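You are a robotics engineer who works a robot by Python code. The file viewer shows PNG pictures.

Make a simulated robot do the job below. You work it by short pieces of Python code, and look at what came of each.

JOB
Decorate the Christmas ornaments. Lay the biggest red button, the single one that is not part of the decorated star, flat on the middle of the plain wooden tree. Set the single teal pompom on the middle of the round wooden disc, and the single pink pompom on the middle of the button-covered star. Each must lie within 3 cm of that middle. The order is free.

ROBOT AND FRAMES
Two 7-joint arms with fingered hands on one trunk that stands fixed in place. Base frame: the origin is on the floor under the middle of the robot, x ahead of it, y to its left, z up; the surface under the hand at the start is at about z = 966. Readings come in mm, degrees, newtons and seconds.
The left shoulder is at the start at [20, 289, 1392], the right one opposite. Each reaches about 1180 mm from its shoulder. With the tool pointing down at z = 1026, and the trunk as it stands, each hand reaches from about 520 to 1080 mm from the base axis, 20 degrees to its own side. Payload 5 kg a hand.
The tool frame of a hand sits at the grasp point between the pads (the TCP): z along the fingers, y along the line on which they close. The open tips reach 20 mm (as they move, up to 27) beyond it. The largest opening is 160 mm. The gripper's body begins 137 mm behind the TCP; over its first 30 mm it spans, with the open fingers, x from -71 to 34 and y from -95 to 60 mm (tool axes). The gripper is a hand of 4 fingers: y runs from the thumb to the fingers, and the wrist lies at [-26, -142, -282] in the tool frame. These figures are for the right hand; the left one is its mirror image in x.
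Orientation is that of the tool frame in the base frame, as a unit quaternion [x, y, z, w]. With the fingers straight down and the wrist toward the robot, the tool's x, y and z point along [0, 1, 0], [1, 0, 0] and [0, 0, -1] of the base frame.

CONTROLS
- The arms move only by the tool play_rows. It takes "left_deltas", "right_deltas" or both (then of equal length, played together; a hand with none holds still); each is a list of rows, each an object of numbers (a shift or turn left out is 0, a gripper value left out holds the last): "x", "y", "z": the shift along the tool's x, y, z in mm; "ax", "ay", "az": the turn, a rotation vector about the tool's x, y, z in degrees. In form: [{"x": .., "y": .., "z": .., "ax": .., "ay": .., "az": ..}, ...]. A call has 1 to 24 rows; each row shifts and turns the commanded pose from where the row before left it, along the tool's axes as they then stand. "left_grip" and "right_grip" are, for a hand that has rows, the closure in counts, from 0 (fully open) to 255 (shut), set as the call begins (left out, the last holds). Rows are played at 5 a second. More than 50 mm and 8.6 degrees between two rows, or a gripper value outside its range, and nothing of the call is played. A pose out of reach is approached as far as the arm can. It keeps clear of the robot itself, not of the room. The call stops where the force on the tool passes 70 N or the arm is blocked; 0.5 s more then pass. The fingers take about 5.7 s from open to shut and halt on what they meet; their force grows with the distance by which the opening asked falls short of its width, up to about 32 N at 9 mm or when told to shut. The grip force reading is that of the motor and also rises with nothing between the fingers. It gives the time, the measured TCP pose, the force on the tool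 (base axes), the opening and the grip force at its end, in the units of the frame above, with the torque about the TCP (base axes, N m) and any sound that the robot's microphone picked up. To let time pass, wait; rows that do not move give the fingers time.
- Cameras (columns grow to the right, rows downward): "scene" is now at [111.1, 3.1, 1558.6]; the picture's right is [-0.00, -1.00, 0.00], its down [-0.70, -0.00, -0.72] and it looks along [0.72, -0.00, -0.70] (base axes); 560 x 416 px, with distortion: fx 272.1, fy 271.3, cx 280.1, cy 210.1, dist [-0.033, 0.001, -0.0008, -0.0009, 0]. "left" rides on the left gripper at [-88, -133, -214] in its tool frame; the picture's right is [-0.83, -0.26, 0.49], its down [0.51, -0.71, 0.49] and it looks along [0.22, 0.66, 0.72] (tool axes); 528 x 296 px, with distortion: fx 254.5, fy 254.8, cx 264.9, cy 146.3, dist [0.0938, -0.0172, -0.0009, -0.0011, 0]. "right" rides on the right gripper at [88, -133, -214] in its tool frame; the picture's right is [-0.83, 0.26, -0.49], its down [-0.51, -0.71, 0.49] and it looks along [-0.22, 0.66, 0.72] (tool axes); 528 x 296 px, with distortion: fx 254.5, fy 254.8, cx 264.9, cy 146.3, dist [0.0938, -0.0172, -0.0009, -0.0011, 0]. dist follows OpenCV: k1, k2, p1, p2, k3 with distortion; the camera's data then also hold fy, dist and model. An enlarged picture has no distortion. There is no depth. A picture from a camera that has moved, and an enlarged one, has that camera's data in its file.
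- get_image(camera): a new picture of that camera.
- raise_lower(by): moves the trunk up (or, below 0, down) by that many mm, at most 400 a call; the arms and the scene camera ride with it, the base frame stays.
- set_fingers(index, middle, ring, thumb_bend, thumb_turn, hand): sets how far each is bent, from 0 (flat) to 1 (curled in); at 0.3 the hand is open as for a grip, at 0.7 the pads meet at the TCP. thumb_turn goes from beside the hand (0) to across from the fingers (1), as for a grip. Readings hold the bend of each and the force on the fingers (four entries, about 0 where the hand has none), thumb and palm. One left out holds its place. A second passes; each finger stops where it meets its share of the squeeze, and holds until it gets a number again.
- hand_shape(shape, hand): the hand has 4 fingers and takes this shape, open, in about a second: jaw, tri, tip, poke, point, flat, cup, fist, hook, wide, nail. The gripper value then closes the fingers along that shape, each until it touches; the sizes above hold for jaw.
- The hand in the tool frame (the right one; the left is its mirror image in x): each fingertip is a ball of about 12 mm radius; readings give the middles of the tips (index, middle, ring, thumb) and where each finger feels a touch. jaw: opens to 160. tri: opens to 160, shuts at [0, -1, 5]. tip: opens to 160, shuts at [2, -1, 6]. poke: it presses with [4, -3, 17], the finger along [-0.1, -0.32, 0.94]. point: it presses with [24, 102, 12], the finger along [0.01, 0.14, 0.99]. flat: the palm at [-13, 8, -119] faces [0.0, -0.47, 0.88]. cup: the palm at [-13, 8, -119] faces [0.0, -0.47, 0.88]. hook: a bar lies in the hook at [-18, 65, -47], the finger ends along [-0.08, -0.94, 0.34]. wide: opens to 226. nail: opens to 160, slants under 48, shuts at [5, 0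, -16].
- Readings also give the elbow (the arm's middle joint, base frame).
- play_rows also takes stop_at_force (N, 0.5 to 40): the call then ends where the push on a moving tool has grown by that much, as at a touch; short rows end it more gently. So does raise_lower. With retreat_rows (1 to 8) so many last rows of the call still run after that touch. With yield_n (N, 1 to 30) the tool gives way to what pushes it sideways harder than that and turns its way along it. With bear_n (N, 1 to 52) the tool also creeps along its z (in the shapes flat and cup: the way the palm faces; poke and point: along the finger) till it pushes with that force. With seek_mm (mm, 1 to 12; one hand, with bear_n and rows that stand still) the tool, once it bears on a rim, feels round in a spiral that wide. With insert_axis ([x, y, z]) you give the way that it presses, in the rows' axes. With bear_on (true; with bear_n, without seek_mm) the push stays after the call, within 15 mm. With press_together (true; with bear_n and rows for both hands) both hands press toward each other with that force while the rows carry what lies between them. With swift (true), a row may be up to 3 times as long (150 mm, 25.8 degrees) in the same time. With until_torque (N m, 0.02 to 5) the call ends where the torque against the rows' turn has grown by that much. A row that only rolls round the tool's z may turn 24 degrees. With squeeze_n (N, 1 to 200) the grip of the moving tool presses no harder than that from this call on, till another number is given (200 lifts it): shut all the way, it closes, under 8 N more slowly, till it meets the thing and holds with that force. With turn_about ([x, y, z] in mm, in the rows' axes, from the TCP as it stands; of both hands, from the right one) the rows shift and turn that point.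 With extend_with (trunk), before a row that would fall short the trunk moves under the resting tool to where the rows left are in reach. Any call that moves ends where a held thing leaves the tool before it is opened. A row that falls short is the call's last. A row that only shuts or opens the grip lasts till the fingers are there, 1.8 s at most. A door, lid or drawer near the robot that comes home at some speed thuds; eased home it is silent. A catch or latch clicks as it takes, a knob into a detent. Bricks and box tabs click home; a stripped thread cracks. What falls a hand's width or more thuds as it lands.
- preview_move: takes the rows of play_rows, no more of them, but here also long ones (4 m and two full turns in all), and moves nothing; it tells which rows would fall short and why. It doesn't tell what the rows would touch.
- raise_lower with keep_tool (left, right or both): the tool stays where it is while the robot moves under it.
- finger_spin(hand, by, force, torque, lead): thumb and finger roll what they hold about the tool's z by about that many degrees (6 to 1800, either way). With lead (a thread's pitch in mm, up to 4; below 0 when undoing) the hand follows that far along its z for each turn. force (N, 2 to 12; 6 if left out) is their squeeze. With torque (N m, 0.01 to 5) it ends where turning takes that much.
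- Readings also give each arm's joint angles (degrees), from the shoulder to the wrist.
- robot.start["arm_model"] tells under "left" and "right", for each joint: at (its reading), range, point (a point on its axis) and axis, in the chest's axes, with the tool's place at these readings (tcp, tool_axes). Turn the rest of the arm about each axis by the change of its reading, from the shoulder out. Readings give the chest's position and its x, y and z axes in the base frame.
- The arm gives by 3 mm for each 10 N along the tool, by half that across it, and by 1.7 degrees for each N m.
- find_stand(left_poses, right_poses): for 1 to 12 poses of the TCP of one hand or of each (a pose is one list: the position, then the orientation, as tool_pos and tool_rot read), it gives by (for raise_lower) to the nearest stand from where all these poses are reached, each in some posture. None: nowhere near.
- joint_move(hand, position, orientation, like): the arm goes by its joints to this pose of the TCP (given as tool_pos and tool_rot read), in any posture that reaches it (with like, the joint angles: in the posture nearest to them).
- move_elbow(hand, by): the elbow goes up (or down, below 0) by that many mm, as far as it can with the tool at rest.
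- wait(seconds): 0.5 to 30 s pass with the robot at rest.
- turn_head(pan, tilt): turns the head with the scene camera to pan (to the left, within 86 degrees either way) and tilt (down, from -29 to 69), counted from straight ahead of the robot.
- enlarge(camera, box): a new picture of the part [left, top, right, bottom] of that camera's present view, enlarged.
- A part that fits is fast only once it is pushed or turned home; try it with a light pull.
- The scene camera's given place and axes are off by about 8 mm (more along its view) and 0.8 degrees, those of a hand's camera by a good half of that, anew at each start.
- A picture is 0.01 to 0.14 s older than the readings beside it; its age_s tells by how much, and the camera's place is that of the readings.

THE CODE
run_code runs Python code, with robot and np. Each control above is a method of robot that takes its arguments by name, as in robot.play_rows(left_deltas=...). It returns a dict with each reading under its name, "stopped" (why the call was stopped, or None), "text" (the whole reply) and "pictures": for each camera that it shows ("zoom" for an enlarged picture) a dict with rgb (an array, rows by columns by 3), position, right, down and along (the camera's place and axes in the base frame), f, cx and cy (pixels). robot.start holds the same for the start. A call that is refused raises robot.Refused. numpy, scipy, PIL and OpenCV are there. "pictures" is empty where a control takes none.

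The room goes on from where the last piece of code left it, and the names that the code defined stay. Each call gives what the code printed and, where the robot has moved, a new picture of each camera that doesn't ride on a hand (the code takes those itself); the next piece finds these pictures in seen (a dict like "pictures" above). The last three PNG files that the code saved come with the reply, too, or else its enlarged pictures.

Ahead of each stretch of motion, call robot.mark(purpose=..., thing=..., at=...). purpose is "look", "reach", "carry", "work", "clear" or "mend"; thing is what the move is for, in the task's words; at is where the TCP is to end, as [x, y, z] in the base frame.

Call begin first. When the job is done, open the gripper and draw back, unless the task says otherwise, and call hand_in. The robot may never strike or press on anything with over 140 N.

Request:
begin()

```text
The code runs in /workdir/runs/start0.
time_s: 0.0
left_tool_pos: [630.3, 476.8, 1180.6]
left_tool_rot: [0.707, 0.707, -0.001, 0.0]
left_ft_force: [0.3, 0.7, 0.3]
left_wrist_torque: [0.01, 0.03, 0.01]
left_finger_gap: 159.5
left_finger_force: 0.2
left_shape: jaw
left_bend: [0.3, 0.3, 0.3, 0.3, 0.97]
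left_finger forces: [0.1, 0.0, 0.0, 0.0, 0.0, 0.0]
left_fingertips: [[-10.7, 91.3, 5.0], [19.2, 92.1, 6.2], [47.8, 93.3, 0.0], [0.3, -93.6, 3.2]]
left_joint angles: [160.6, 24.6, -13.7, 116.9, -24.4, -3.3, -3.6]
left_elbow: [187.3, 483.7, 1761.8]
right_tool_pos: [723.0, -83.6, 1227.3]
right_tool_rot: [0.708, 0.707, 0.0, -0.001]
right_ft_force: [-0.5, 0.3, 0.2]
right_wrist_torque: [0.01, 0.03, -0.01]
right_finger_gap: 159.8
right_finger_force: 0.0
right_shape: jaw
right_bend: [0.3, 0.3, 0.3, 0.3, 0.97]
right_finger forces: [0.0, 0.1, 0.0, 0.0, 0.1, 0.0]
right_fingertips: [[11.1, 91.8, 5.7], [-19.1, 91.6, 5.9], [-48.3, 92.7, -0.5], [-0.6, -92.7, 2.9]]
right_joint angles: [142.6, 11.5, 35.6, 103.0, 97.6, 37.5, -99.8]
right_elbow: [310.6, -360.1, 1724.8]
trunk travel left (down, up): [-393.0, 297.0]
chest position: [9.2, 3.4, 1390.7]
chest axes: [[1.0, 0.0, -0.0071], [0.0, 1.0, -0.0021], [0.0071, 0.0021, 1.0]]
head pan, tilt: [-0.1, 43.9]
at 0 s; pictures: scene
```

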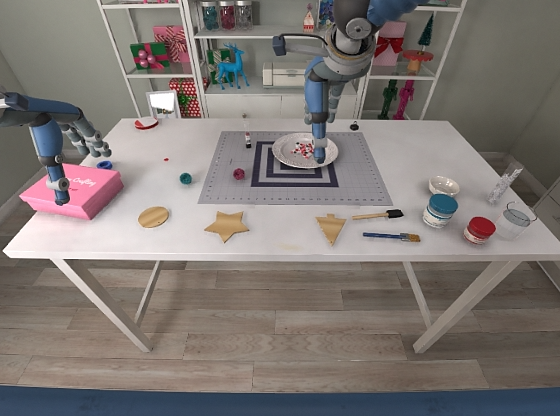

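```python
print(robot.start.keys())
p=robot.start['pictures']['scene']
print({k:v for k,v in p.items() if k!='rgb'})
z1=robot.enlarge(camera='scene',box=[120,110,280,250])
z2=robot.enlarge(camera='scene',box=[250,110,410,250])
z3=robot.enlarge(camera='scene',box=[265,120,345,180])
print(z1['text'])
print({k:v for k,v in z1['pictures']['zoom'].items() if k!='rgb'}, z1['pictures']['zoom']['rgb'].shape)
print(robot.start['arm_model'])
```

```text
dict_keys(['stopped', 'text', 'time_s', 'left_tool_pos', 'left_tool_rot', 'left_ft_force', 'left_wrist_torque', 'left_finger_gap', 'left_finger_force', 'left_shape', 'left_bend', 'left_finger forces', 'left_fingertips', 'left_joint angles', 'left_elbow', 'right_tool_pos', 'right_tool_rot', 'right_ft_force', 'right_wrist_torque', 'right_finger_gap', 'right_finger_force', 'right_shape', 'right_bend', 'right_finger forces', 'right_fingertips', 'right_joint angles', 'right_elbow', 'trunk travel left (down, up)', 'chest position', 'chest axes', 'head pan, tilt', 'pictures', 'arm_model'])
{'position': array([ 111.1,    3.1, 1558.6]), 'right': array([-0.0017, -1.    ,  0.0021]), 'down': array([-6.979e-01, -3.000e-04, -7.162e-01]), 'along': array([ 0.7162, -0.0027, -0.6979]), 'f': 272.1, 'cx': 280.1, 'cy': 210.1, 'fy': 271.3, 'dist': array([-0.033 ,  0.001 , -0.0008, -0.0009,  0.    ]), 'model': 'radial', 'age_s': 0.047}
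2.91 times; it has an f, cx and cy of its own
{'position': array([ 111.1,    3.1, 1558.6]), 'right': array([-0.0017, -1.    ,  0.0021]), 'down': array([-6.979e-01, -3.000e-04, -7.162e-01]), 'along': array([ 0.7162, -0.0027, -0.6979]), 'f': 791.2, 'cx': 516.1, 'cy': 295.6, 'age_s': 0.047} (414, 560, 3)
{'left': {'at': [160.64, 24.57, -13.74, 116.92, -24.35, -3.32, -3.6], 'range': [[-66.0, 170.0], [-23.0, 147.0], [-147.0, 147.0], [2.0, 144.0], [-164.0, 164.0], [-115.0, 115.0], [-172.0, 172.0]], 'point': [[10.1, 205.4, 1.4], [10.1, 286.2, 1.6], [49.7, 341.7, 117.1], [172.9, 478.8, 372.5], [282.7, 495.8, 293.1], [467.1, 497.5, 81.5], [500.8, 497.6, 38.0]], 'axis': [[0.0, -1.0, -0.0021], [-0.9458, -0.0007, 0.3248], [-0.2954, -0.414, -0.861], [-0.3558, 0.8841, -0.303], [-0.6569, -0.0059, 0.754], [0.05, -0.9981, 0.0357], [-0.6122, -0.0024, 0.7907]], 'slides': [False, False, False, False, False, False, False], 'tcp': [613.2, 471.9, -198.7], 'tool_axes': [[-0.0003, 1.0, 0.0028], [0.9999, 0.0003, 0.0131], [0.0131, 0.0028, -0.9999]]}, 'right': {'at': [142.55, 11.52, 35.62, 103.05, 97.59, 37.52, -99.77], 'range': [[-66.0, 170.0], [-23.0, 147.0], [-147.0, 147.0], [2.0, 144.0], [-164.0, 164.0], [-115.0, 115.0], [-172.0, 172.0]], 'point': [[10.1, -211.1, 0.6], [10.1, -292.0, 0.4], [89.3, -319.0, 105.3], [299.0, -362.2, 336.3], [399.4, -285.0, 285.3], [558.6, -115.9, 127.6], [592.3, -115.8, 84.1]], 'axis': [[0.0, -1.0, -0.0021], [0.7982, 0.0013, -0.6024], [0.5902, -0.2013, 0.7817], [-0.3671, 0.7955, 0.482], [0.5671, 0.6022, -0.5619], [-0.7793, 0.1716, -0.6027], [0.6121, 0.0027, -0.7907]], 'slides': [False, False, False, False, False, False, False], 'tcp': [704.7, -88.6, -152.4], 'tool_axes': [[-0.0001, 1.0, 0.0033], [0.9999, 0.0001, 0.013], [0.013, 0.0033, -0.9999]]}}
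at 0 s; pictures: 002_zoom.png, 003_zoom.png, 004_zoom.png
```

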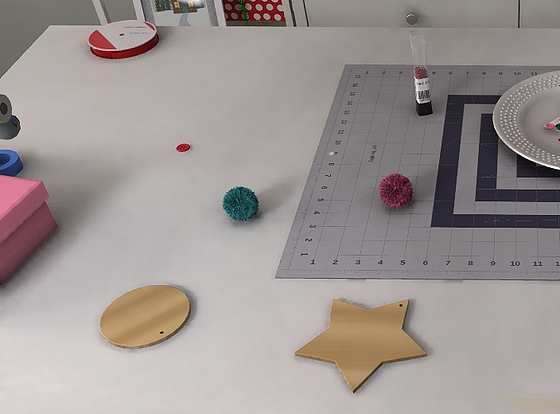

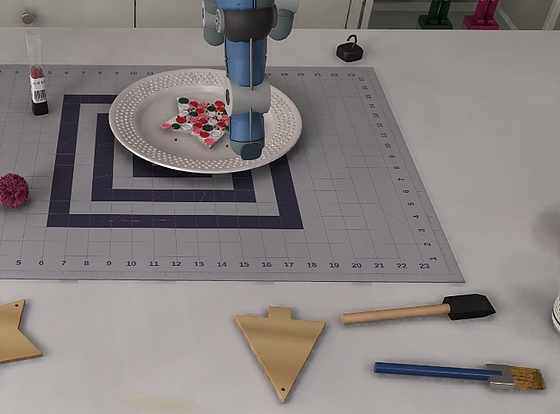

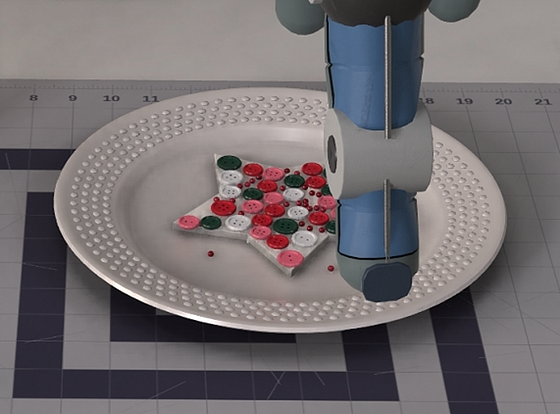

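```python
import cv2
from PIL import Image
from scipy.spatial.transform import Rotation as R
def ray(p,u,v):
    if 'dist' in p and p['dist'] is not None:
        K=np.array([[p['f'],0,p['cx']],[0,p.get('fy',p['f']),p['cy']],[0,0,1]])
        x,y=cv2.undistortPoints(np.array([[[u,v]]],float),K,np.array(p['dist'],float))[0,0]
    else:
        x=(u-p['cx'])/p['f'];y=(v-p['cy'])/p['f']
    d=np.array(p['along'])+x*np.array(p['right'])+y*np.array(p['down'])
    return np.array(p['position']),d/np.linalg.norm(d)
def hit(p,u,v,z=966):
    o,d=ray(p,u,v);return o+d*(z-o[2])/d[2]
def proj(p,P):
    d=np.array(P,float)-p['position']
    c=np.array([d@p['right'],d@p['down'],d@p['along']])
    if 'dist' in p and p['dist'] is not None:
        K=np.array([[p['f'],0,p['cx']],[0,p.get('fy',p['f']),p['cy']],[0,0,1]])
        return cv2.projectPoints(c.reshape(1,3),np.zeros(3),np.zeros(3),K,np.array(p['dist'],float))[0][0,0]
    return np.array([p['cx']+p['f']*c[0]/c[2],p['cy']+p['f']*c[1]/c[2]])
def save(p,name,s=2):
    im=Image.fromarray(p['rgb']);im.resize((im.width*s,im.height*s),Image.BICUBIC).save(name)
np.set_printoptions(precision=1,suppress=True)
a=z1['pictures']['zoom'];b=z2['pictures']['zoom'];c=z3['pictures']['zoom']
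print('button',hit(a,183,148,968),hit(a,176,148,968),hit(a,191,148,968))
print('teal',hit(a,240,203,984),hit(a,222,203,984),hit(a,259,203,984))
print('pink',hit(a,396,190,984))
print('disc',hit(a,145,315,970))
print('tree',hit(b,280,345,970))
print('star',hit(c,270,205,985))
L=robot.get_image(camera='left')['pictures']['left'];Rr=robot.get_image(camera='right')['pictures']['right']
save(L,'l.png');save(Rr,'r.png');save(p,'s.png')
```

```text
button [996.3 440.3 968. ] [996.3 449.5 968. ] [996.3 429.7 968. ]
teal [857.4 326.7 984. ] [857.3 348.  984. ] [857.4 304.3 984. ]
pink [883.  145.3 984. ]
disc [686.1 386.2 970. ]
tree [ 644.4 -147.   970. ]
star [1041.1  -92.4  985. ]
at 0 s; pictures: l.png, r.png, s.png
```

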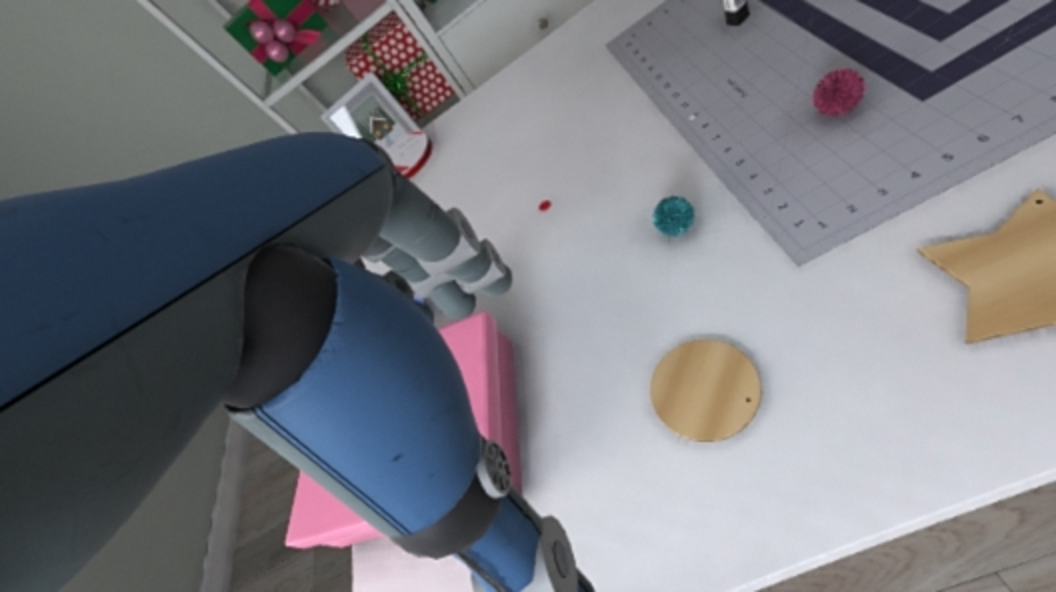

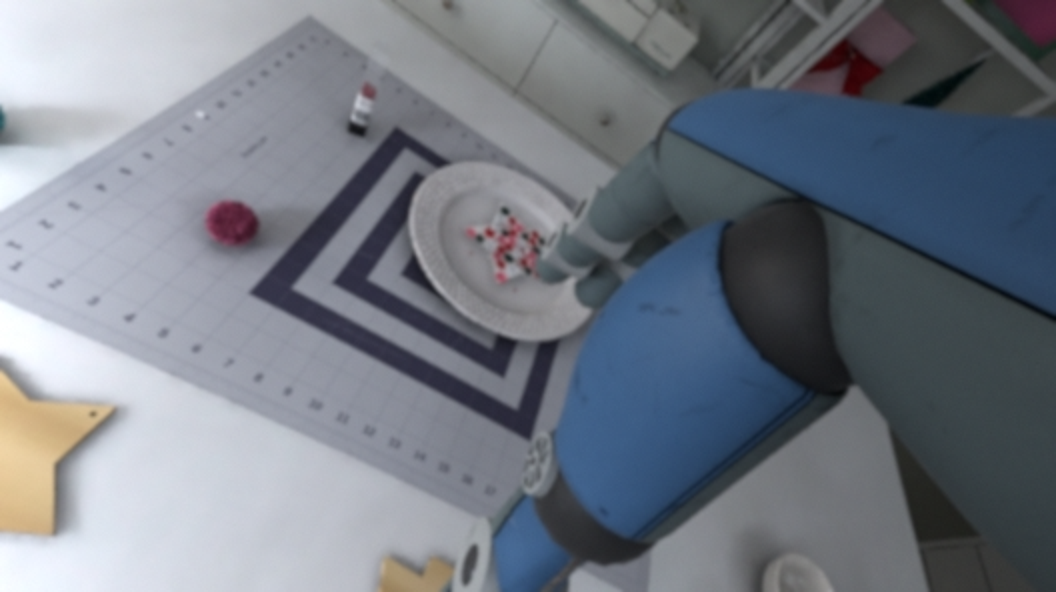

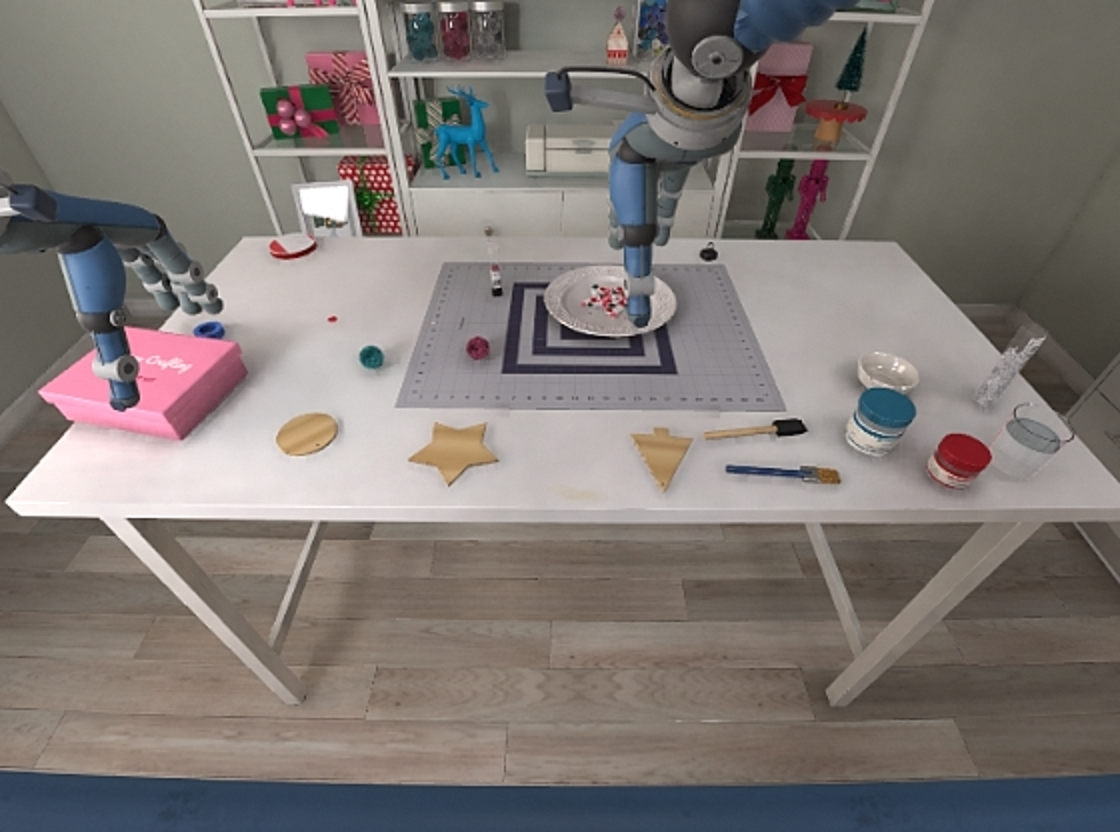

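```python
def tri(*obs):
    A=np.zeros((3,3));B=np.zeros(3);rs=[]
    for (pp,u,v) in obs:
        o,d=ray(pp,u,v);M=np.eye(3)-np.outer(d,d);A+=M;B+=M@o;rs.append((o,M))
    X=np.linalg.solve(A,B)
    return X,[round(float(np.linalg.norm(M@(X-o))),1) for o,M in rs]
def zoom(cam,u,v,w,name=None):
    h=w*(416/560 if cam=='scene' else 296/528)
    z=robot.enlarge(camera=cam,box=[int(round(u-w/2)),int(round(v-h/2)),int(round(u+w/2)),int(round(v+h/2))])['pictures']['zoom']
    if name: save(z,name,1)
    return z
print('button',hit(L,272.2,102.7,968),tri((L,272.2,102.7),(a,183,148)))
print('teal',hit(L,336.5,107.7,984),tri((L,336.5,107.7),(a,240,203)))
print('pink',hit(L,419,46,984),hit(Rr,116,111,984),tri((L,419,46),(a,396,190),(Rr,116,111)))
print('disc',hit(L,352.7,195,970),tri((L,352.7,195),(a,145,315)))
print('mat corner',hit(L,399.5,132.5,967),hit(a,275,277.5,967),tri((L,399.5,132.5),(a,275,277.5)))
print('star hole',hit(L,519,100.5,970),hit(a,401,305.5,970),hit(Rr,46.5,206.7,970),tri((L,519,100.5),(a,401,305.5),(Rr,46.5,206.7)))
zb=zoom('scene',166,160,50);zbl=zoom('left',272,103,60);zt=zoom('scene',331,229,70);zte=zoom('scene',186,178,50);zpk=zoom('scene',239,174,50);ztl=zoom('left',336,108,80)
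def tile(ps,name,cols=2):
    W=max(q['rgb'].shape[1] for q in ps);H=max(q['rgb'].shape[0] for q in ps)
    rows=(len(ps)+cols-1)//cols
    im=np.zeros((H*rows,W*cols,3),np.uint8)
    for i,q in enumerate(ps):
        h,w=q['rgb'].shape[:2];im[(i//cols)*H:(i//cols)*H+h,(i%cols)*W:(i%cols)*W+w]=q['rgb']
    Image.fromarray(im).save(name)
tile([zb,zt,zte,zpk],'a.png');tile([zbl,ztl],'b.png')
```

```text
button [999.1 457.8 968. ] (array([1037.5,  462.1,  938.1]), [2.2, 2.2])
teal [858.2 340.4 984. ] (array([877., 337., 966.]), [2.5, 2.5])
pink [884.2 158.2 984. ] [883.8 162.6 984. ] (array([885.4, 155.2, 982.6]), [2.1, 9.4, 7.7])
disc [685.3 400.4 970. ] (array([695.9, 397.9, 955.1]), [4.7, 4.7])
mat corner [749.7 279.6 967. ] [746.5 265.  967. ] (array([762.6, 273.5, 949.2]), [2.4, 2.4])
star hole [704.1 137.2 970. ] [700.2 121.9 970. ] [698.4 136.6 970. ] (array([703.5, 131.7, 965.7]), [4.1, 8.9, 7.4])
at 0 s; pictures: a.png, b.png
```

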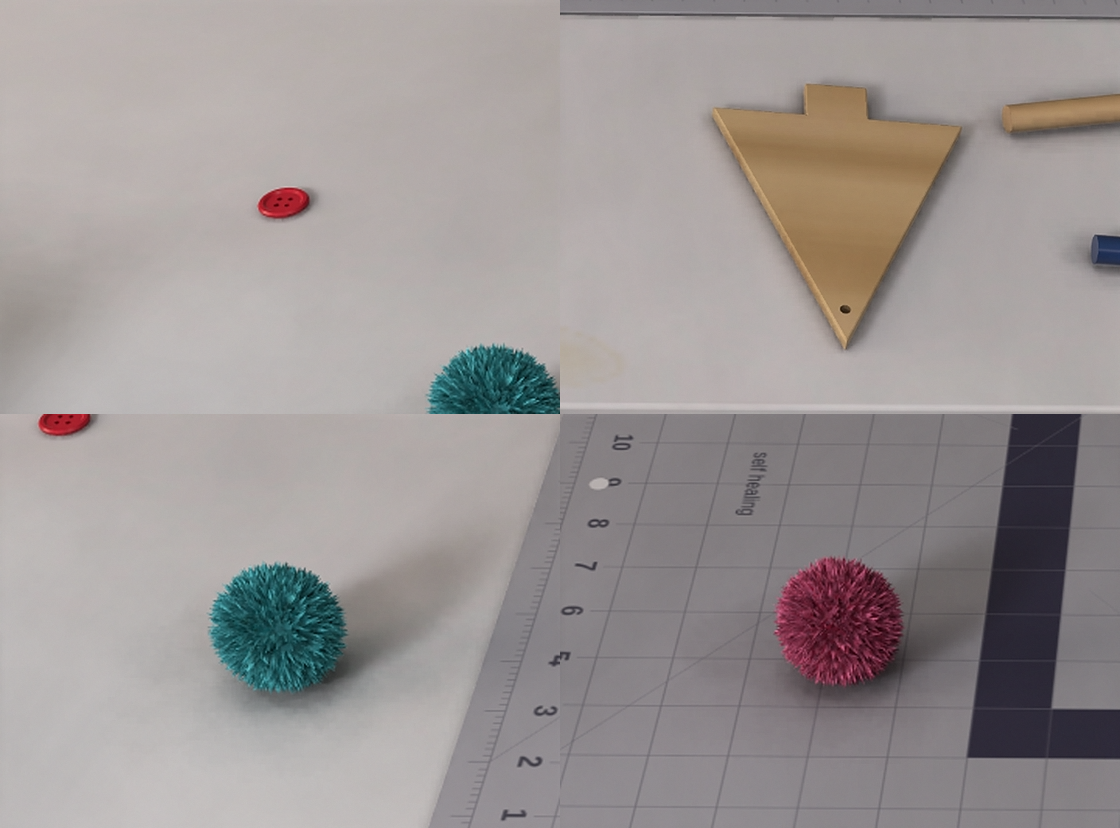

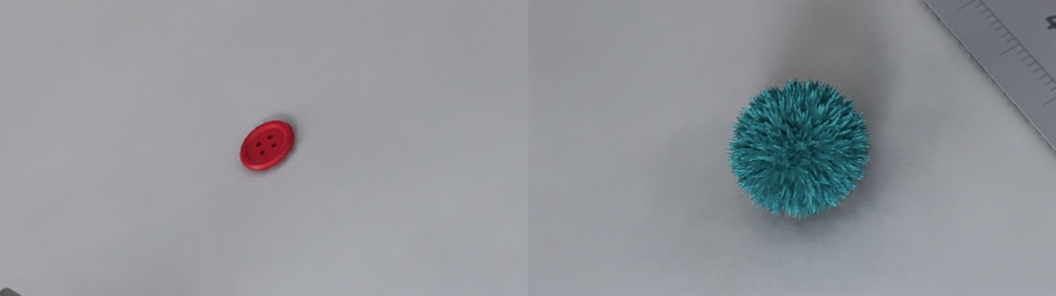

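```python
def projN(p,P):
    d=P-np.array(p['position'])
    x=d@p['right'];y=d@p['down'];z=d@p['along']
    x=x/z;y=y/z
    if 'dist' in p and p['dist'] is not None:
        k1,k2,p1,p2,k3=p['dist'];r2=x*x+y*y;s=1+k1*r2+k2*r2*r2
        x,y=x*s+2*p1*x*y+p2*(r2+2*x*x),y*s+p1*(r2+2*y*y)+2*p2*x*y
    return p['cx']+p['f']*x,p['cy']+p.get('fy',p['f'])*y,z
def ortho(ps,x0,x1,y0,y1,z=966,s=1.0):
    xs=x1-np.arange(int((x1-x0)*s))/s;ys=y1-np.arange(int((y1-y0)*s))/s
    X,Y=np.meshgrid(xs,ys,indexing='ij');P=np.stack([X,Y,np.full_like(X,z)],-1)
    out=np.zeros(X.shape+(3,),np.uint8)
    for q in ps:
        u,v,zz=projN(q,P);h,w=q['rgb'].shape[:2]
        m=(u>1)&(u<w-2)&(v>1)&(v<h-2)&(zz>0)
        im=cv2.remap(q['rgb'],u.astype(np.float32),v.astype(np.float32),cv2.INTER_LINEAR)
        out[m]=im[m]
    return out
S0=[zoom('scene',u,v,110) for u in (170,270,370) for v in (150,220)]
L0=[zoom('left',u,v,160) for u in (310,445) for v in (46,125,200)]
R0=[zoom('right',u,v,160) for u in (81,230) for v in (46,125,200,250)]
for n,ps in (('os',S0),('ol',L0),('or',R0)):
    Image.fromarray(ortho(ps,560,1240,-400,560,967)).save(n+'.png')
```

```text
at 0 s; pictures: os.png, ol.png, or.png
```

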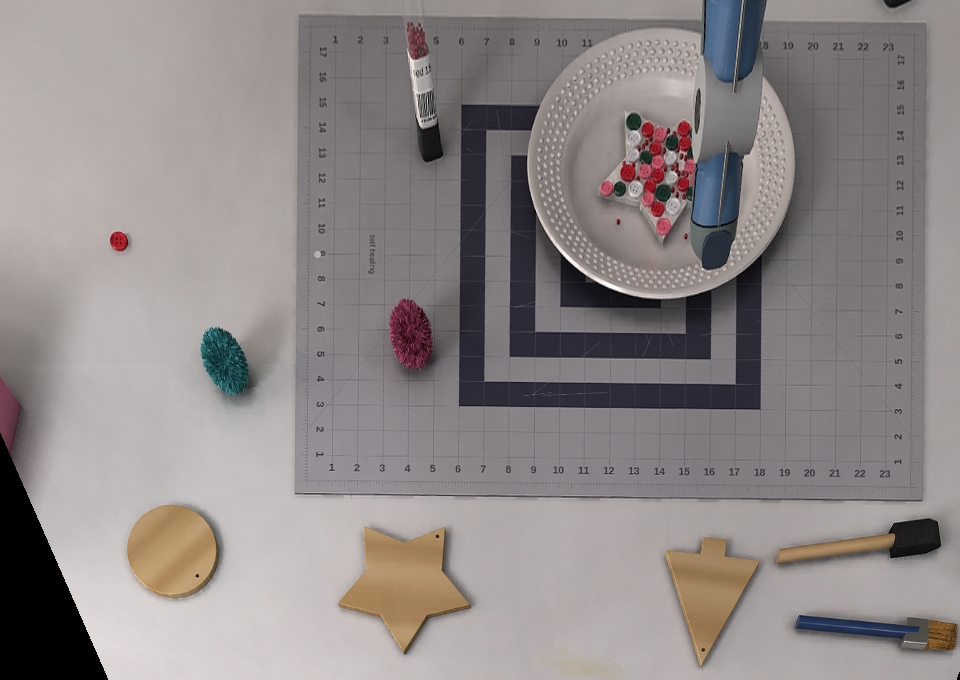

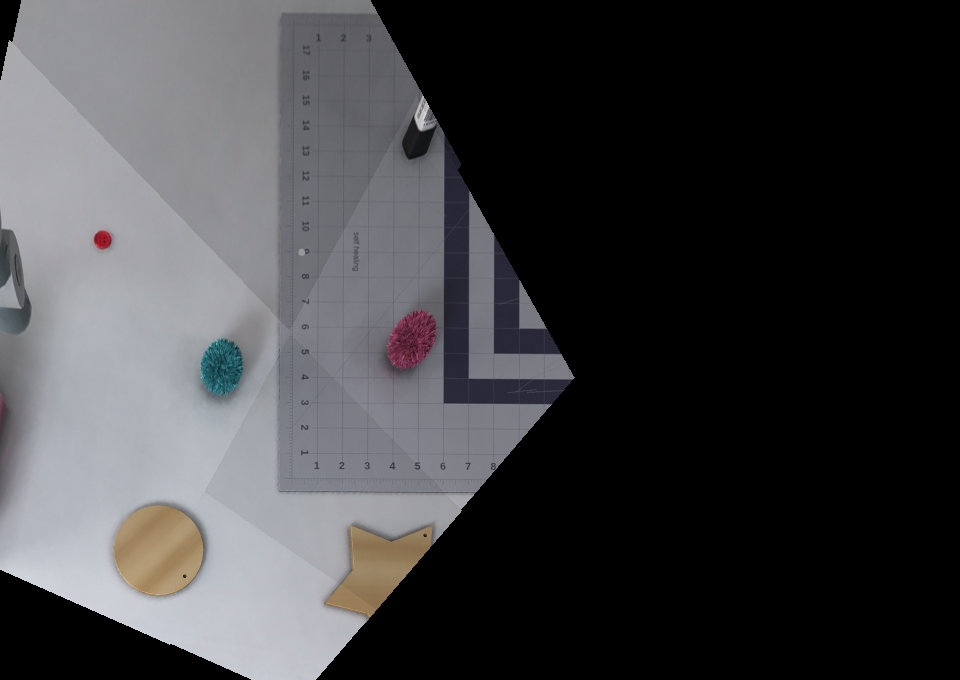

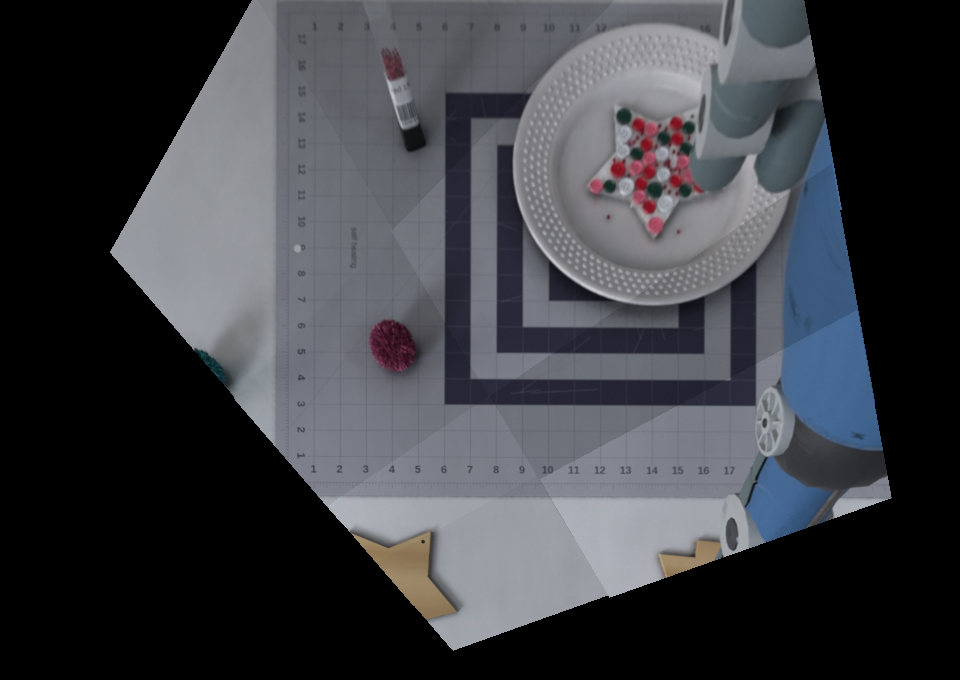

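```python
from scipy.optimize import least_squares
def o2w(c,r): return np.array([1240-r,560-c,967.])
def camR(p): return np.stack([p['right'],p['down'],p['along']],1)
def fixR(M):
    U,_,V=np.linalg.svd(M);return U@V
def corr(p,e):
    q=dict(p);M=camR(p);M2=M@R.from_rotvec(np.radians(e[3:])).as_matrix()
    q['position']=np.array(p['position'])+M@e[:3];q['right'],q['down'],q['along']=M2.T
    return q
OBS=[] # cam name, picture, point name, normalized xy
def addw(cam,p,name,P,sig=0.0012):
    c=camR(p).T@(P-p['position']);OBS.append((cam,{k:p[k] for k in('position','right','down','along')},name,c/np.linalg.norm(c),sig))
fs={'nl':(459,405.5),'nr':(760.5,409),'fl':(461.5,104),'dot':(318,254.5),'mnl':(295.5,493),'mfl':(299,15),'sh':(437.5,536.5),'dh':(197,576),'btn':(119,241)}
fl={'nl':(444,403),'dot':(302,252.5),'mnl':(280,490.5),'mfl':(282,14),'sh':(425,535.5),'dh':(185,576.5),'btn':(103,239.5)}
fr={'nl':(444.5,404),'nr':(755.5,405),'fl':(445,93),'dot':(297.5,248.5),'sh':(423,541.5),'mfl':(277,2)}
for cam,pp,f in(('scene',p,fs),('left',L,fl),('right',Rr,fr)):
    for n,(c_,r_) in f.items(): addw(cam,pp,n,o2w(c_,r_))
addw('scene',zte,'teal',hit(zte,277,627-414));addw('left',ztl,'teal',hit(ztl,799-528,148))
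addw('scene',zpk,'pink',hit(zpk,839-560,621-414));addw('left',L,'pink',o2w(412.5,340));addw('right',Rr,'pink',o2w(393,346))
for n,s_,r_ in (('b1',(607,188),(596,186)),('b2',(664,227),(655,225)),('b3',(634,121),(623.5,116)),('b4',(663.5,192.5),(654,189))):
    addw('scene',p,n,o2w(*s_));addw('right',Rr,n,o2w(*r_))
CAM=['scene','left','right']
def BA(ZT=966,zsig=1.5,verbose=True):
    names=sorted({o[2] for o in OBS})
    X0=[]
    for n in names:
        o=[o for o in OBS if o[2]==n][0];d=camR(o[1])@o[3];X0.append(o[1]['position']+d*(970-o[1]['position'][2])/d[2])
    def f(x):
        E={c:x[6*i:6*i+6] for i,c in enumerate(CAM)};zt=x[18];X=dict(zip(names,x[19:].reshape(-1,3)));r=[]
        for c in CAM:
            k=1 if c=='scene' else .55
            r+=list(E[c]/(k*np.array([5,5,8,.5,.5,.5])))
        for cam,pp,n,d,sig in OBS:
            q=corr(pp,E[cam]);c=camR(q).T@(X[n]-q['position']);r+=list((c/np.linalg.norm(c)-d)/sig)
        r.append((zt-ZT)/zsig)
        for n in('nl','nr','fl','dot','mnl','mfl'): r.append((X[n][2]-zt-2)/.7)
        for n in('sh','dh'): r.append((X[n][2]-zt-4)/1)
        r.append((X['btn'][2]-zt-2.5)/.7)
        return np.array(r)
    s=least_squares(f,np.r_[np.zeros(18),ZT,np.ravel(X0)])
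    E={c:s.x[6*i:6*i+6] for i,c in enumerate(CAM)};X=dict(zip(names,s.x[19:].reshape(-1,3)))
    if verbose:
        print('cost',s.cost,'zt',s.x[18]);[print(c,np.round(E[c],2).tolist()) for c in CAM];[print(n,X[n]) for n in names]
    return E,X
E,X=BA()
print(np.linalg.norm(X['nl']-X['nr']),np.linalg.norm(X['nl']-X['fl']))
ztc=corr(zt,E['scene'])
tp=np.array([hit(ztc,u-560,v,970) for u,v in[(713,107),(805,114),(807,84),(864,88),(868,119),(960,127),(845,344)]])
print(tp)
m=cv2.moments(tp[:,:2].astype(np.float32));print('tree centroid',m['m10']/m['m00'],m['m01']/m['m00'])
pc=corr(p,E['scene'])
def via(P,z): return hit(pc,*proj(p,P),z)
print('disc',via(o2w(172.5,550),970),'tube',via(o2w(432,152),968))
def Rdown(yaw): return R.from_euler('z',yaw,degrees=True)*R.from_matrix([[0,1,0],[1,0,0],[0,0,-1]])
def pose(P,yaw): return list(map(float,P))+list(Rdown(yaw).as_quat())
print(robot.find_stand(right_poses=[pose([884,160,995],25),pose([1050,-85,1010],10),pose([1050,-85,1090],10)])['text'])
print(robot.find_stand(left_poses=[pose([999,457,975],10),pose([999,457,1060],10),pose([644,-133,980],-35),pose([858,340,995],0),pose([685,400,995],0)])['text'])
```

```text
cost 5.93800182473274 zt 966.0947423908399
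scene [-4.28, -0.99, -8.83, 0.06, -0.24, -0.21]
left [0.34, -0.18, -6.3, 0.1, 0.02, -0.05]
right [-0.57, 0.16, 9.24, -0.12, 0.07, -0.02]
b1 [1039.3  -37.1  979.7]
b2 [1003.7  -94.   977.9]
b3 [1106.7  -63.6  979.4]
b4 [1038.8  -93.3  977.4]
btn [1001.2  455.   968.6]
dh [660.6 372.7 970.3]
dot [989.1 254.3 968.2]
fl [1141.9  109.8  968.1]
mfl [1230.7  274.2  968.1]
mnl [748.4 276.3 967.9]
nl [836.9 110.8 968.1]
nr [ 835.7 -194.6  968. ]
pink [880.7 154.4 988.7]
sh [701.7 131.5 970.2]
teal [856.1 337.5 986.5]
305.41270632640857 305.0291429006046
[[ 690.1  -98.8  970. ]
 [ 686.5 -134.1  970. ]
 [ 703.  -136.9  970. ]
 [ 700.9 -159.   970. ]
 [ 684.  -158.2  970. ]
 [ 679.9 -193.   970. ]
 [ 574.2 -134.7  970. ]]
tree centroid 651.2945041511402 -142.5355103474867
disc [687.3 398.1 970. ] tube [1093.6  139.4  968. ]
by: None
by: None
at 0 s; pictures: scene
```

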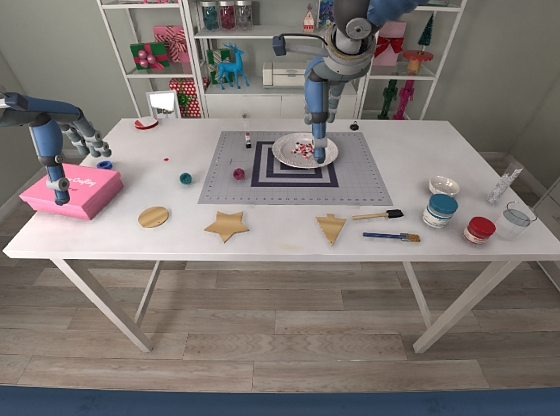

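```python
for h,P,yaws in [('right',[881,155,995],(0,25,45)),('right',[1055,-93,1010],(-10,10,30)),('right',[1055,-93,1070],(10,)),('left',[1001,455,960],(-10,10,30)),('left',[1001,455,1040],(10,)),('left',[648,-142,965],(-55,-35,-10)),('left',[856,338,995],(0,)),('left',[687,398,998],(0,))]:
    for y in yaws:
        r=robot.find_stand(**{h+'_poses':[pose(P,y)]})
        print(h,P,y,r['text'])
```

```text
right [881, 155, 995] 0 by: None
right [881, 155, 995] 25 by: None
right [881, 155, 995] 45 by: None
right [1055, -93, 1010] -10 by: None
right [1055, -93, 1010] 10 by: None
right [1055, -93, 1010] 30 by: None
right [1055, -93, 1070] 10 by: None
left [1001, 455, 960] -10 by: None
left [1001, 455, 960] 10 by: None
left [1001, 455, 960] 30 by: None
left [1001, 455, 1040] 10 by: None
left [648, -142, 965] -55 by: 0.0
left [648, -142, 965] -35 by: 0.0
left [648, -142, 965] -10 by: 0.0
left [856, 338, 995] 0 by: -100.0
left [687, 398, 998] 0 by: 0.0
at 0 s; pictures: scene
```

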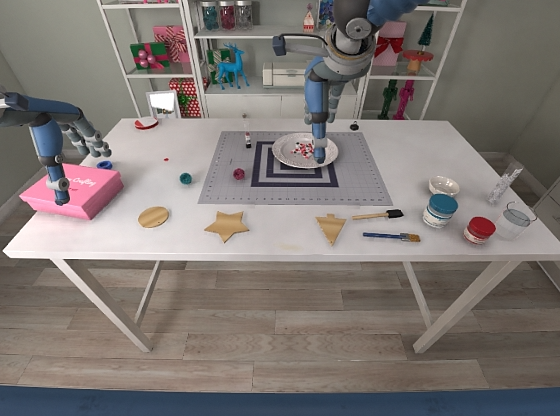

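```python
ST=robot.start
def cur(h,st=None):
    st=st or ST
    return np.array(st[h+'_tool_pos'],float),R.from_quat(st[h+'_tool_rot'])
def torows(P0,R0,poses):
    rows=[]
    for P,Q in poses:
        d=R0.inv().apply(np.array(P,float)-P0);w=(R0.inv()*Q).as_rotvec(degrees=True)
        rows.append(dict(x=float(d[0]),y=float(d[1]),z=float(d[2]),ax=float(w[0]),ay=float(w[1]),az=float(w[2])))
        P0,R0=np.array(P,float),Q
    return rows
def Rt(yaw,pitch=0,roll=0):
    # pitch>0: fingers lean forward (along tool y); roll about tool y
    return Rdown(yaw)*R.from_euler('x',-pitch,degrees=True)*R.from_euler('y',roll,degrees=True)
print(Rt(0,10).apply([0,0,1])*100, Rt(0,0,10).apply([0,0,1])*100)
def prev(h,poses):
    return robot.preview_move(**{h+'_deltas':torows(*cur(h),poses)})['text']
print(prev('left',[([856,338,1060],Rt(0)),([856,338,995],Rt(0))]))
print(prev('left',[([1001,455,1040],Rt(20)),([1001,455,975],Rt(20))]))
print(prev('right',[([881,155,1060],Rt(17)),([881,155,995],Rt(17))]))
print(prev('right',[([1055,-93,1060],Rt(0)),([1055,-93,1010],Rt(0))]))
print(prev('right',[([881,155,1060],Rt(17,20)),([881,155,995],Rt(17,20)),([1055,-93,1060],Rt(0,20)),([1055,-93,1010],Rt(0,20))]))
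```

```text
[ 17.4   0.  -98.5] [  0.   17.4 -98.5]
every row is in reach
left fingertips at the last pose, as now bent (base frame): [[946.0, 326.0, 992.0], [947.0, 356.0, 991.0], [948.0, 385.0, 997.0], [762.0, 337.0, 994.0]]
every row is in reach
left fingertips at the last pose, as now bent (base frame): [[1089.0, 475.0, 973.0], [1079.0, 503.0, 972.0], [1070.0, 531.0, 978.0], [912.0, 422.0, 974.0]]
every row is in reach
right fingertips at the last pose, as now bent (base frame): [[962.0, 191.0, 992.0], [972.0, 163.0, 991.0], [982.0, 135.0, 997.0], [790.0, 126.0, 994.0]]
right hand would fall short: row 1, 2 (row 1: the arm is stretched; short by 50.0 mm and 0.0 degrees; no clear posture reaches the last pose from here; with extend_with the robot looks for a place from which the rows are in reach)
right fingertips at the last pose, as now bent (base frame): [[1144.0, -83.0, 1007.0], [1145.0, -113.0, 1007.0], [1146.0, -142.0, 1013.0], [960.0, -94.0, 1009.0]]
every row is in reach
right fingertips at the last pose, as now bent (base frame): [[1140.0, -83.0, 1039.0], [1141.0, -113.0, 1038.0], [1140.0, -142.0, 1044.0], [967.0, -94.0, 978.0]]
at 0 s; pictures: scene
```

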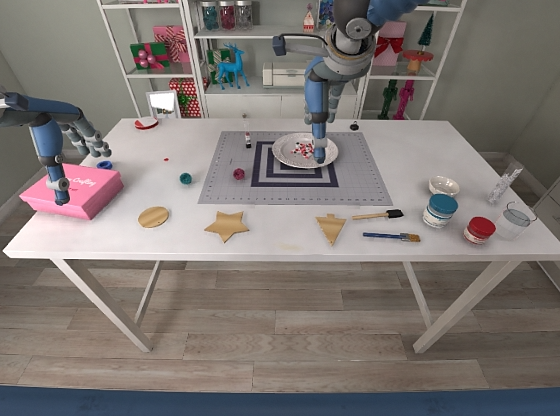

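```python
for dx in (0,5,10,20,30):
    print(dx,prev('left',[([1001+dx,455,1040],Rt(20)),([1001+dx,455,965],Rt(20))]).split('\n')[0])
for pit in (10,12,15):
    print(pit,prev('right',[([1058,-95,1060],Rt(3,pit)),([1058,-95,1012],Rt(3,pit))]).split('\n')[0])
AM=robot.start['arm_model']
def fk(h,q):
    m=AM[h];Rm=np.eye(3);t=np.zeros(3);pts=[]
    for i in range(7):
        pt=np.array(m['point'][i]);ax=np.array(m['axis'][i]);ax=ax/np.linalg.norm(ax)
        pts.append(Rm@pt+t)
        Ri=R.from_rotvec(ax*np.radians(q[i]-m['at'][i])).as_matrix()
        t=t+Rm@(pt-Ri@pt);Rm=Rm@Ri
    return Rm@np.array(m['tcp'])+t,Rm@np.array(m['tool_axes']).T,np.array(pts)
for e in (2,10,15,20,30,40,50):
    q=list(AM['left']['at']);q[3]=e
    T,_,pts=fk('left',q);print(e,np.linalg.norm(pts[5]-pts[1]))
T,M,pts=fk('left',AM['left']['at']);print(M.T@(pts[5]-T))
zbox=zoom('scene',75,185,130,'a.png');zb2=zoom('left',230,210,200,'b.png')
```

```text
0 every row is in reach
5 every row is in reach
10 left hand would fall short: row 2 (row 2: the arm is stretched; short by 29.0 mm and 0.0 degrees; the last pose is in reach with the trunk moved by -50.0 mm; with extend_with the robot looks for a place from which the rows are in reach)
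20 left hand would fall short: row 1, 2 (row 1: the arm is stretched; short by 8.0 mm and 0.0 degrees; no clear posture reaches the last pose from here; it does with the tool turned by [10.0, -28.0, 0.0] degrees about the base axes; with extend_with the robot looks for a place from which the rows are in reach)
30 left hand would fall short: row 1, 2 (row 1: the arm is stretched; short by 18.0 mm and 1.0 degrees; no clear posture reaches the last pose from here; it does with the tool turned by [10.0, -28.0, 0.0] degrees about the base axes; with extend_with the robot looks for a place from which the rows are in reach)
10 right hand would fall short: row 1, 2 (row 1: the arm is stretched; short by 3.0 mm and 0.0 degrees; the last pose is in reach with the trunk moved by -100.0 mm; with extend_with the robot looks for a place from which the rows are in reach)
12 every row is in reach
15 every row is in reach
2 861.0250667200158
10 862.7229373293159
15 861.652767216059
20 858.9449970746558
30 848.6404962495832
40 831.888248617949
50 808.8164256924503
[  26.4 -142.4 -282. ]
at 0 s; pictures: scene, a.png, b.png
```

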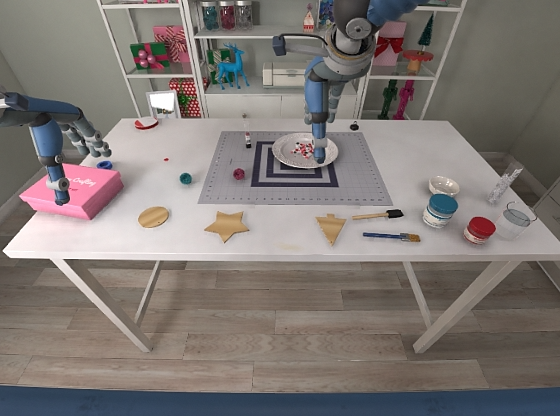

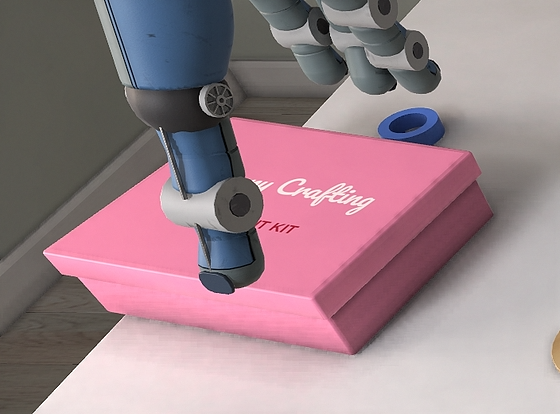

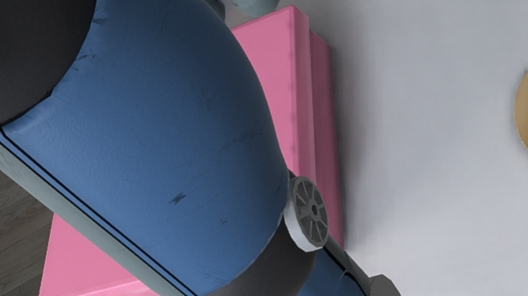

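```python
q=corr(zbox,E['scene']);q2=corr(zb2,E['left'])
print(hit(q,354,353),hit(q,494,211),tri((q,471,151),(q2,294,5)))
print('tape',hit(q,411,128,972))
from scipy.interpolate import CubicSpline
from scipy.spatial.transform import Slerp
def path(P0,R0,way,n,ease=True):
    """Bezier curve through control points way=[P..., last], rotation slerped to R1"""
    pts,R1=way
    C=np.array([P0]+[np.array(x,float) for x in pts])
    def bez(t):
        B=C.copy()
        while len(B)>1: B=(1-t)*B[:-1]+t*B[1:]
        return B[0]
    ts=np.linspace(0,1,401);Ps=np.array([bez(t) for t in ts]);s=np.r_[0,np.cumsum(np.linalg.norm(np.diff(Ps,axis=0),axis=1))]
    sl=Slerp([0,1],R.concatenate([R0,R1]));out=[]
    for k in range(1,n+1):
        u=k/n
        if ease: u=0.25*u+0.75*(1-np.cos(np.pi*u))/2
        u=min(u,1)
        t=np.interp(u*s[-1],s,ts) if s[-1]>1e-6 else u
        out.append((bez(t),sl(u)))
    return out
def show(r,h):
    print('t',r['time_s'],'stopped',r['stopped'])
    for k in('tool_pos','tool_rot','ft_force','finger_gap','finger_force','bend','finger forces','fingertips','joint angles'): print(' ',k,np.round(np.array(r[h+'_'+k],float),3).tolist())
def go(h,pts,R1,n,grip=None,hold=0,ease=True,**kw):
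    global ST
    P0,R0=cur(h);rows=torows(P0,R0,path(P0,R0,(pts,R1),n,ease))+[{'x':0.0}]*hold
    pv=robot.preview_move(**{h+'_deltas':rows})['text']
    if not pv.startswith('every row'): print(pv);return None
    if grip is not None: kw[h+'_grip']=grip
    r=robot.play_rows(**{h+'_deltas':rows},**kw);ST=r;show(r,h);return r
```

```text
[674.  591.2 966. ] [842.5 556.8 966. ] (array([ 837.2,  547.1, 1032.3]), [0.6, 0.6])
tape [956.3 679.2 972. ]
at 0 s; pictures: none, as the robot has not moved
```

```python
robot.mark(purpose='reach',thing='pink pompom',at=[881,155,1000])
r=robot.raise_lower(by=-100);ST=r
r=robot.hand_shape(shape='tri',hand='right');ST=r
print(r['text'])
```

```text
time_s: 2.8
left_tool_pos: [628.9, 476.7, 1081.5]
left_tool_rot: [0.707, 0.707, -0.001, 0.0]
left_ft_force: [0.9, -0.3, 0.9]
left_wrist_torque: [0.01, 0.01, 0.0]
left_finger_gap: 159.5
left_finger_force: 0.2
left_shape: jaw
left_bend: [0.3, 0.3, 0.3, 0.3, 0.97]
left_finger forces: [0.0, 0.0, 0.0, 0.1, 0.0, 0.0]
left_fingertips: [[-10.7, 91.3, 5.0], [19.2, 92.1, 6.2], [47.8, 93.3, 0.0], [0.3, -93.6, 3.2]]
left_joint angles: [160.6, 24.6, -13.8, 116.8, -22.2, -3.5, -5.7]
left_elbow: [186.2, 479.8, 1661.3]
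right_tool_pos: [722.6, -84.0, 1128.1]
right_tool_rot: [0.708, 0.707, -0.001, 0.0]
right_ft_force: [0.2, -0.4, 0.0]
right_wrist_torque: [0.02, 0.03, 0.01]
right_finger_gap: 157.9
right_finger_force: 0.0
right_shape: tri
right_bend: [0.31, 0.3, 0.94, 0.3, 0.97]
right_finger forces: [0.0, 0.1, 0.1, 0.0, 0.0, 0.0]
right_fingertips: [[14.9, 91.3, 4.8], [-15.0, 91.8, 6.5], [-44.6, -10.7, -84.0], [-0.6, -92.7, 2.9]]
right_joint angles: [142.5, 11.5, 35.6, 102.8, 97.9, 37.7, -100.1]
right_elbow: [310.2, -360.2, 1624.1]
trunk travel left (down, up): [-293.0, 397.0]
chest position: [9.4, 3.4, 1290.9]
chest axes: [[1.0, 0.0, -0.007], [0.0, 1.0, -0.0021], [0.007, 0.0021, 1.0]]
head pan, tilt: [-0.1, 43.9]
at 3 s; pictures: scene
```

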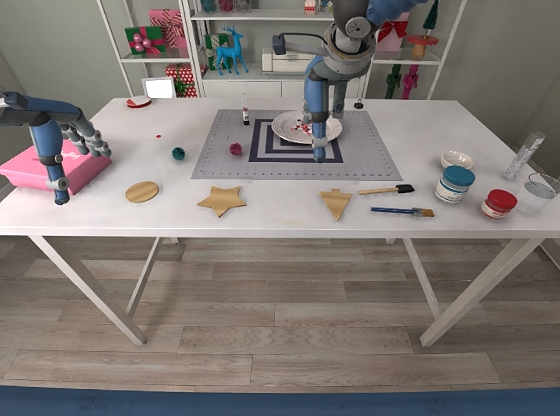

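```python
robot.mark(purpose='reach',thing='pink pompom',at=[881,155,1050])
r=go('right',[[860,125,1120],[881,154.5,1050]],Rt(5,3),16,grip=148,hold=1)
Rh=robot.get_image(camera='right')['pictures']['right'];save(Rh,'r.png')
Sh=robot.get_image(camera='scene')['pictures']['scene']
u,v=proj(corr(Sh,E['scene']),[1058,-95,980]);zs=zoom('scene',u,v,60,'a.png')
u,v=proj(corr(Rh,E['right']),[881,154.5,1015]);zr=zoom('right',u,v,200,'b.png')
print(proj(corr(zr,E['right']),X['pink']))
P0,R0=cur('right')
for t in ST['right_fingertips']: print(proj(corr(zr,E['right']),P0+R0.apply(t)))
```

```text
t 6.4 stopped None
  tool_pos [880.2, 155.5, 1050.2]
  tool_rot [0.674, 0.738, 0.02, 0.018]
  ft_force [0.3, -0.6, -0.6]
  finger_gap 67.5
  finger_force 0.0
  bend [0.53, 0.54, 0.95, 0.52, 1.0]
  finger forces [0.0, 0.1, 0.0, 0.0, 0.0, 0.1]
  fingertips [[14.8, 46.6, 6.5], [-15.8, 44.1, 5.6], [-45.3, -11.0, -86.7], [0.1, -47.2, 4.1]]
  joint angles [113.1, -13.0, 45.3, 52.0, 104.2, 44.7, -118.0]
[233.4 171. ]
[294.5   9.3]
[354.7  48.7]
[585.2 122.2]
[261.9 244.6]
at 6 s; pictures: scene, r.png, a.png, b.png
```

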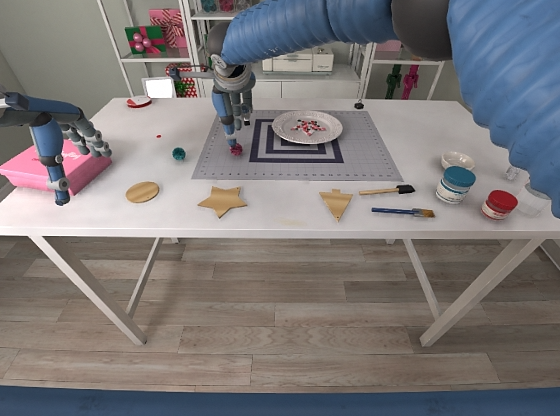

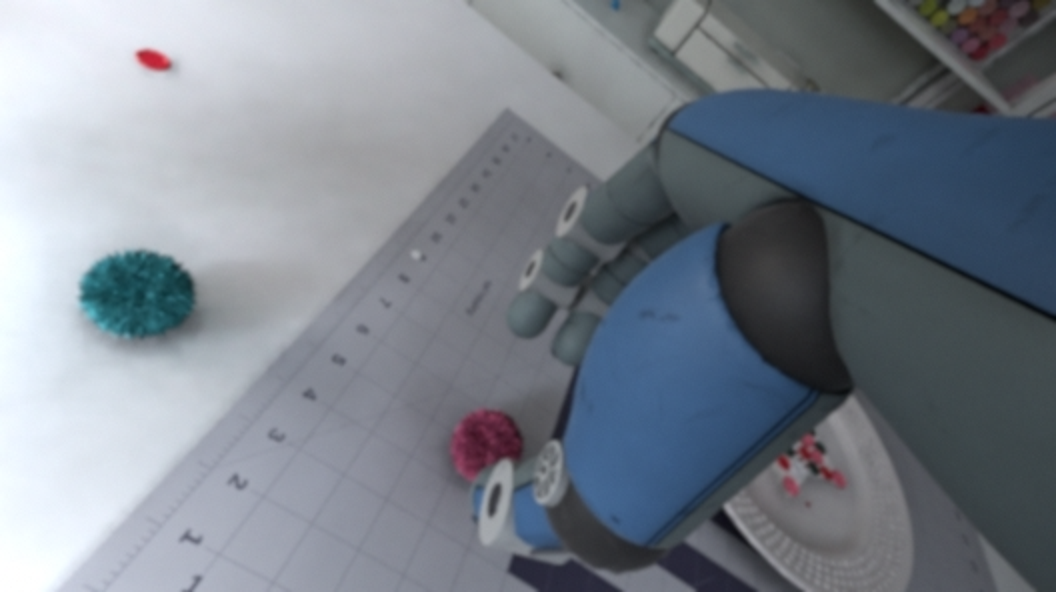

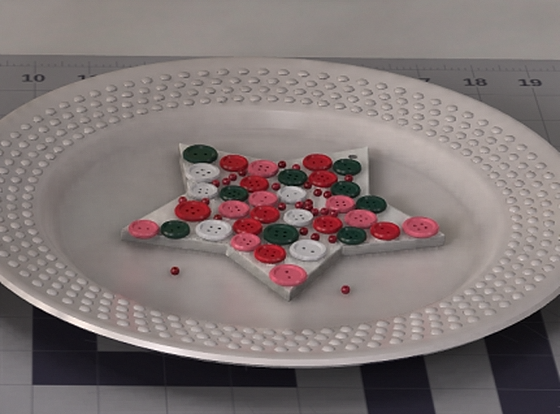

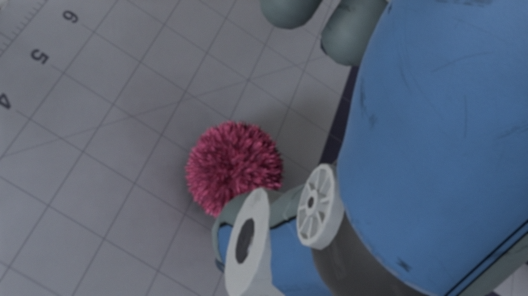

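```python
zs_=[]
for n in('btn','dot','mfl','nl'):
    u,v=proj(corr(Rh,E['right']),X[n]);z=zoom('right',u,min(max(v,26),270),88);zs_.append(z);print(n,proj(corr(z,E['right']),X[n]))
u,v=proj(corr(Rh,E['right']),P0+R0.apply(ST['right_fingertips'][0]));z=zoom('right',u,v,88);zs_.append(z)
for t in ST['right_fingertips'][:2]: print(proj(corr(z,E['right']),P0+R0.apply(t)),proj(z,P0+R0.apply(t)))
z=zoom('scene',237,132,70);zs_.append(z)
for t in ST['right_fingertips']: print(proj(corr(z,E['scene']),P0+R0.apply(t)))
print(proj(corr(z,E['scene']),X['pink']))
tile(zs_[:4],'a.png');tile(zs_[4:],'b.png')
q=corr(zs,E['scene']);tips=np.array([hit(q,u,v,977) for u,v in[(180,144),(367,147),(443,235),(290,291),(121,234)]]);print(tips,tips.mean(0))
```

```text
btn [260.8 146.4]
dot [261.8 148. ]
mfl [262.8 145.9]
nl [266.4 239.3]
[263.4 147.9] [262.  148.7]
[397.2 235.3] [391.8 233.5]
[224.  163.6]
[298.3 162. ]
[351.5   8.7]
[252.4 285.1]
[275.  343.8]
[[1120.5  -55.3  977. ]
 [1118.6 -136.2  977. ]
 [1040.2 -159.9  977. ]
 [ 993.7  -93.7  977. ]
 [1039.7  -27.8  977. ]] [1062.5  -94.6  977. ]
at 6 s; pictures: a.png, b.png
```

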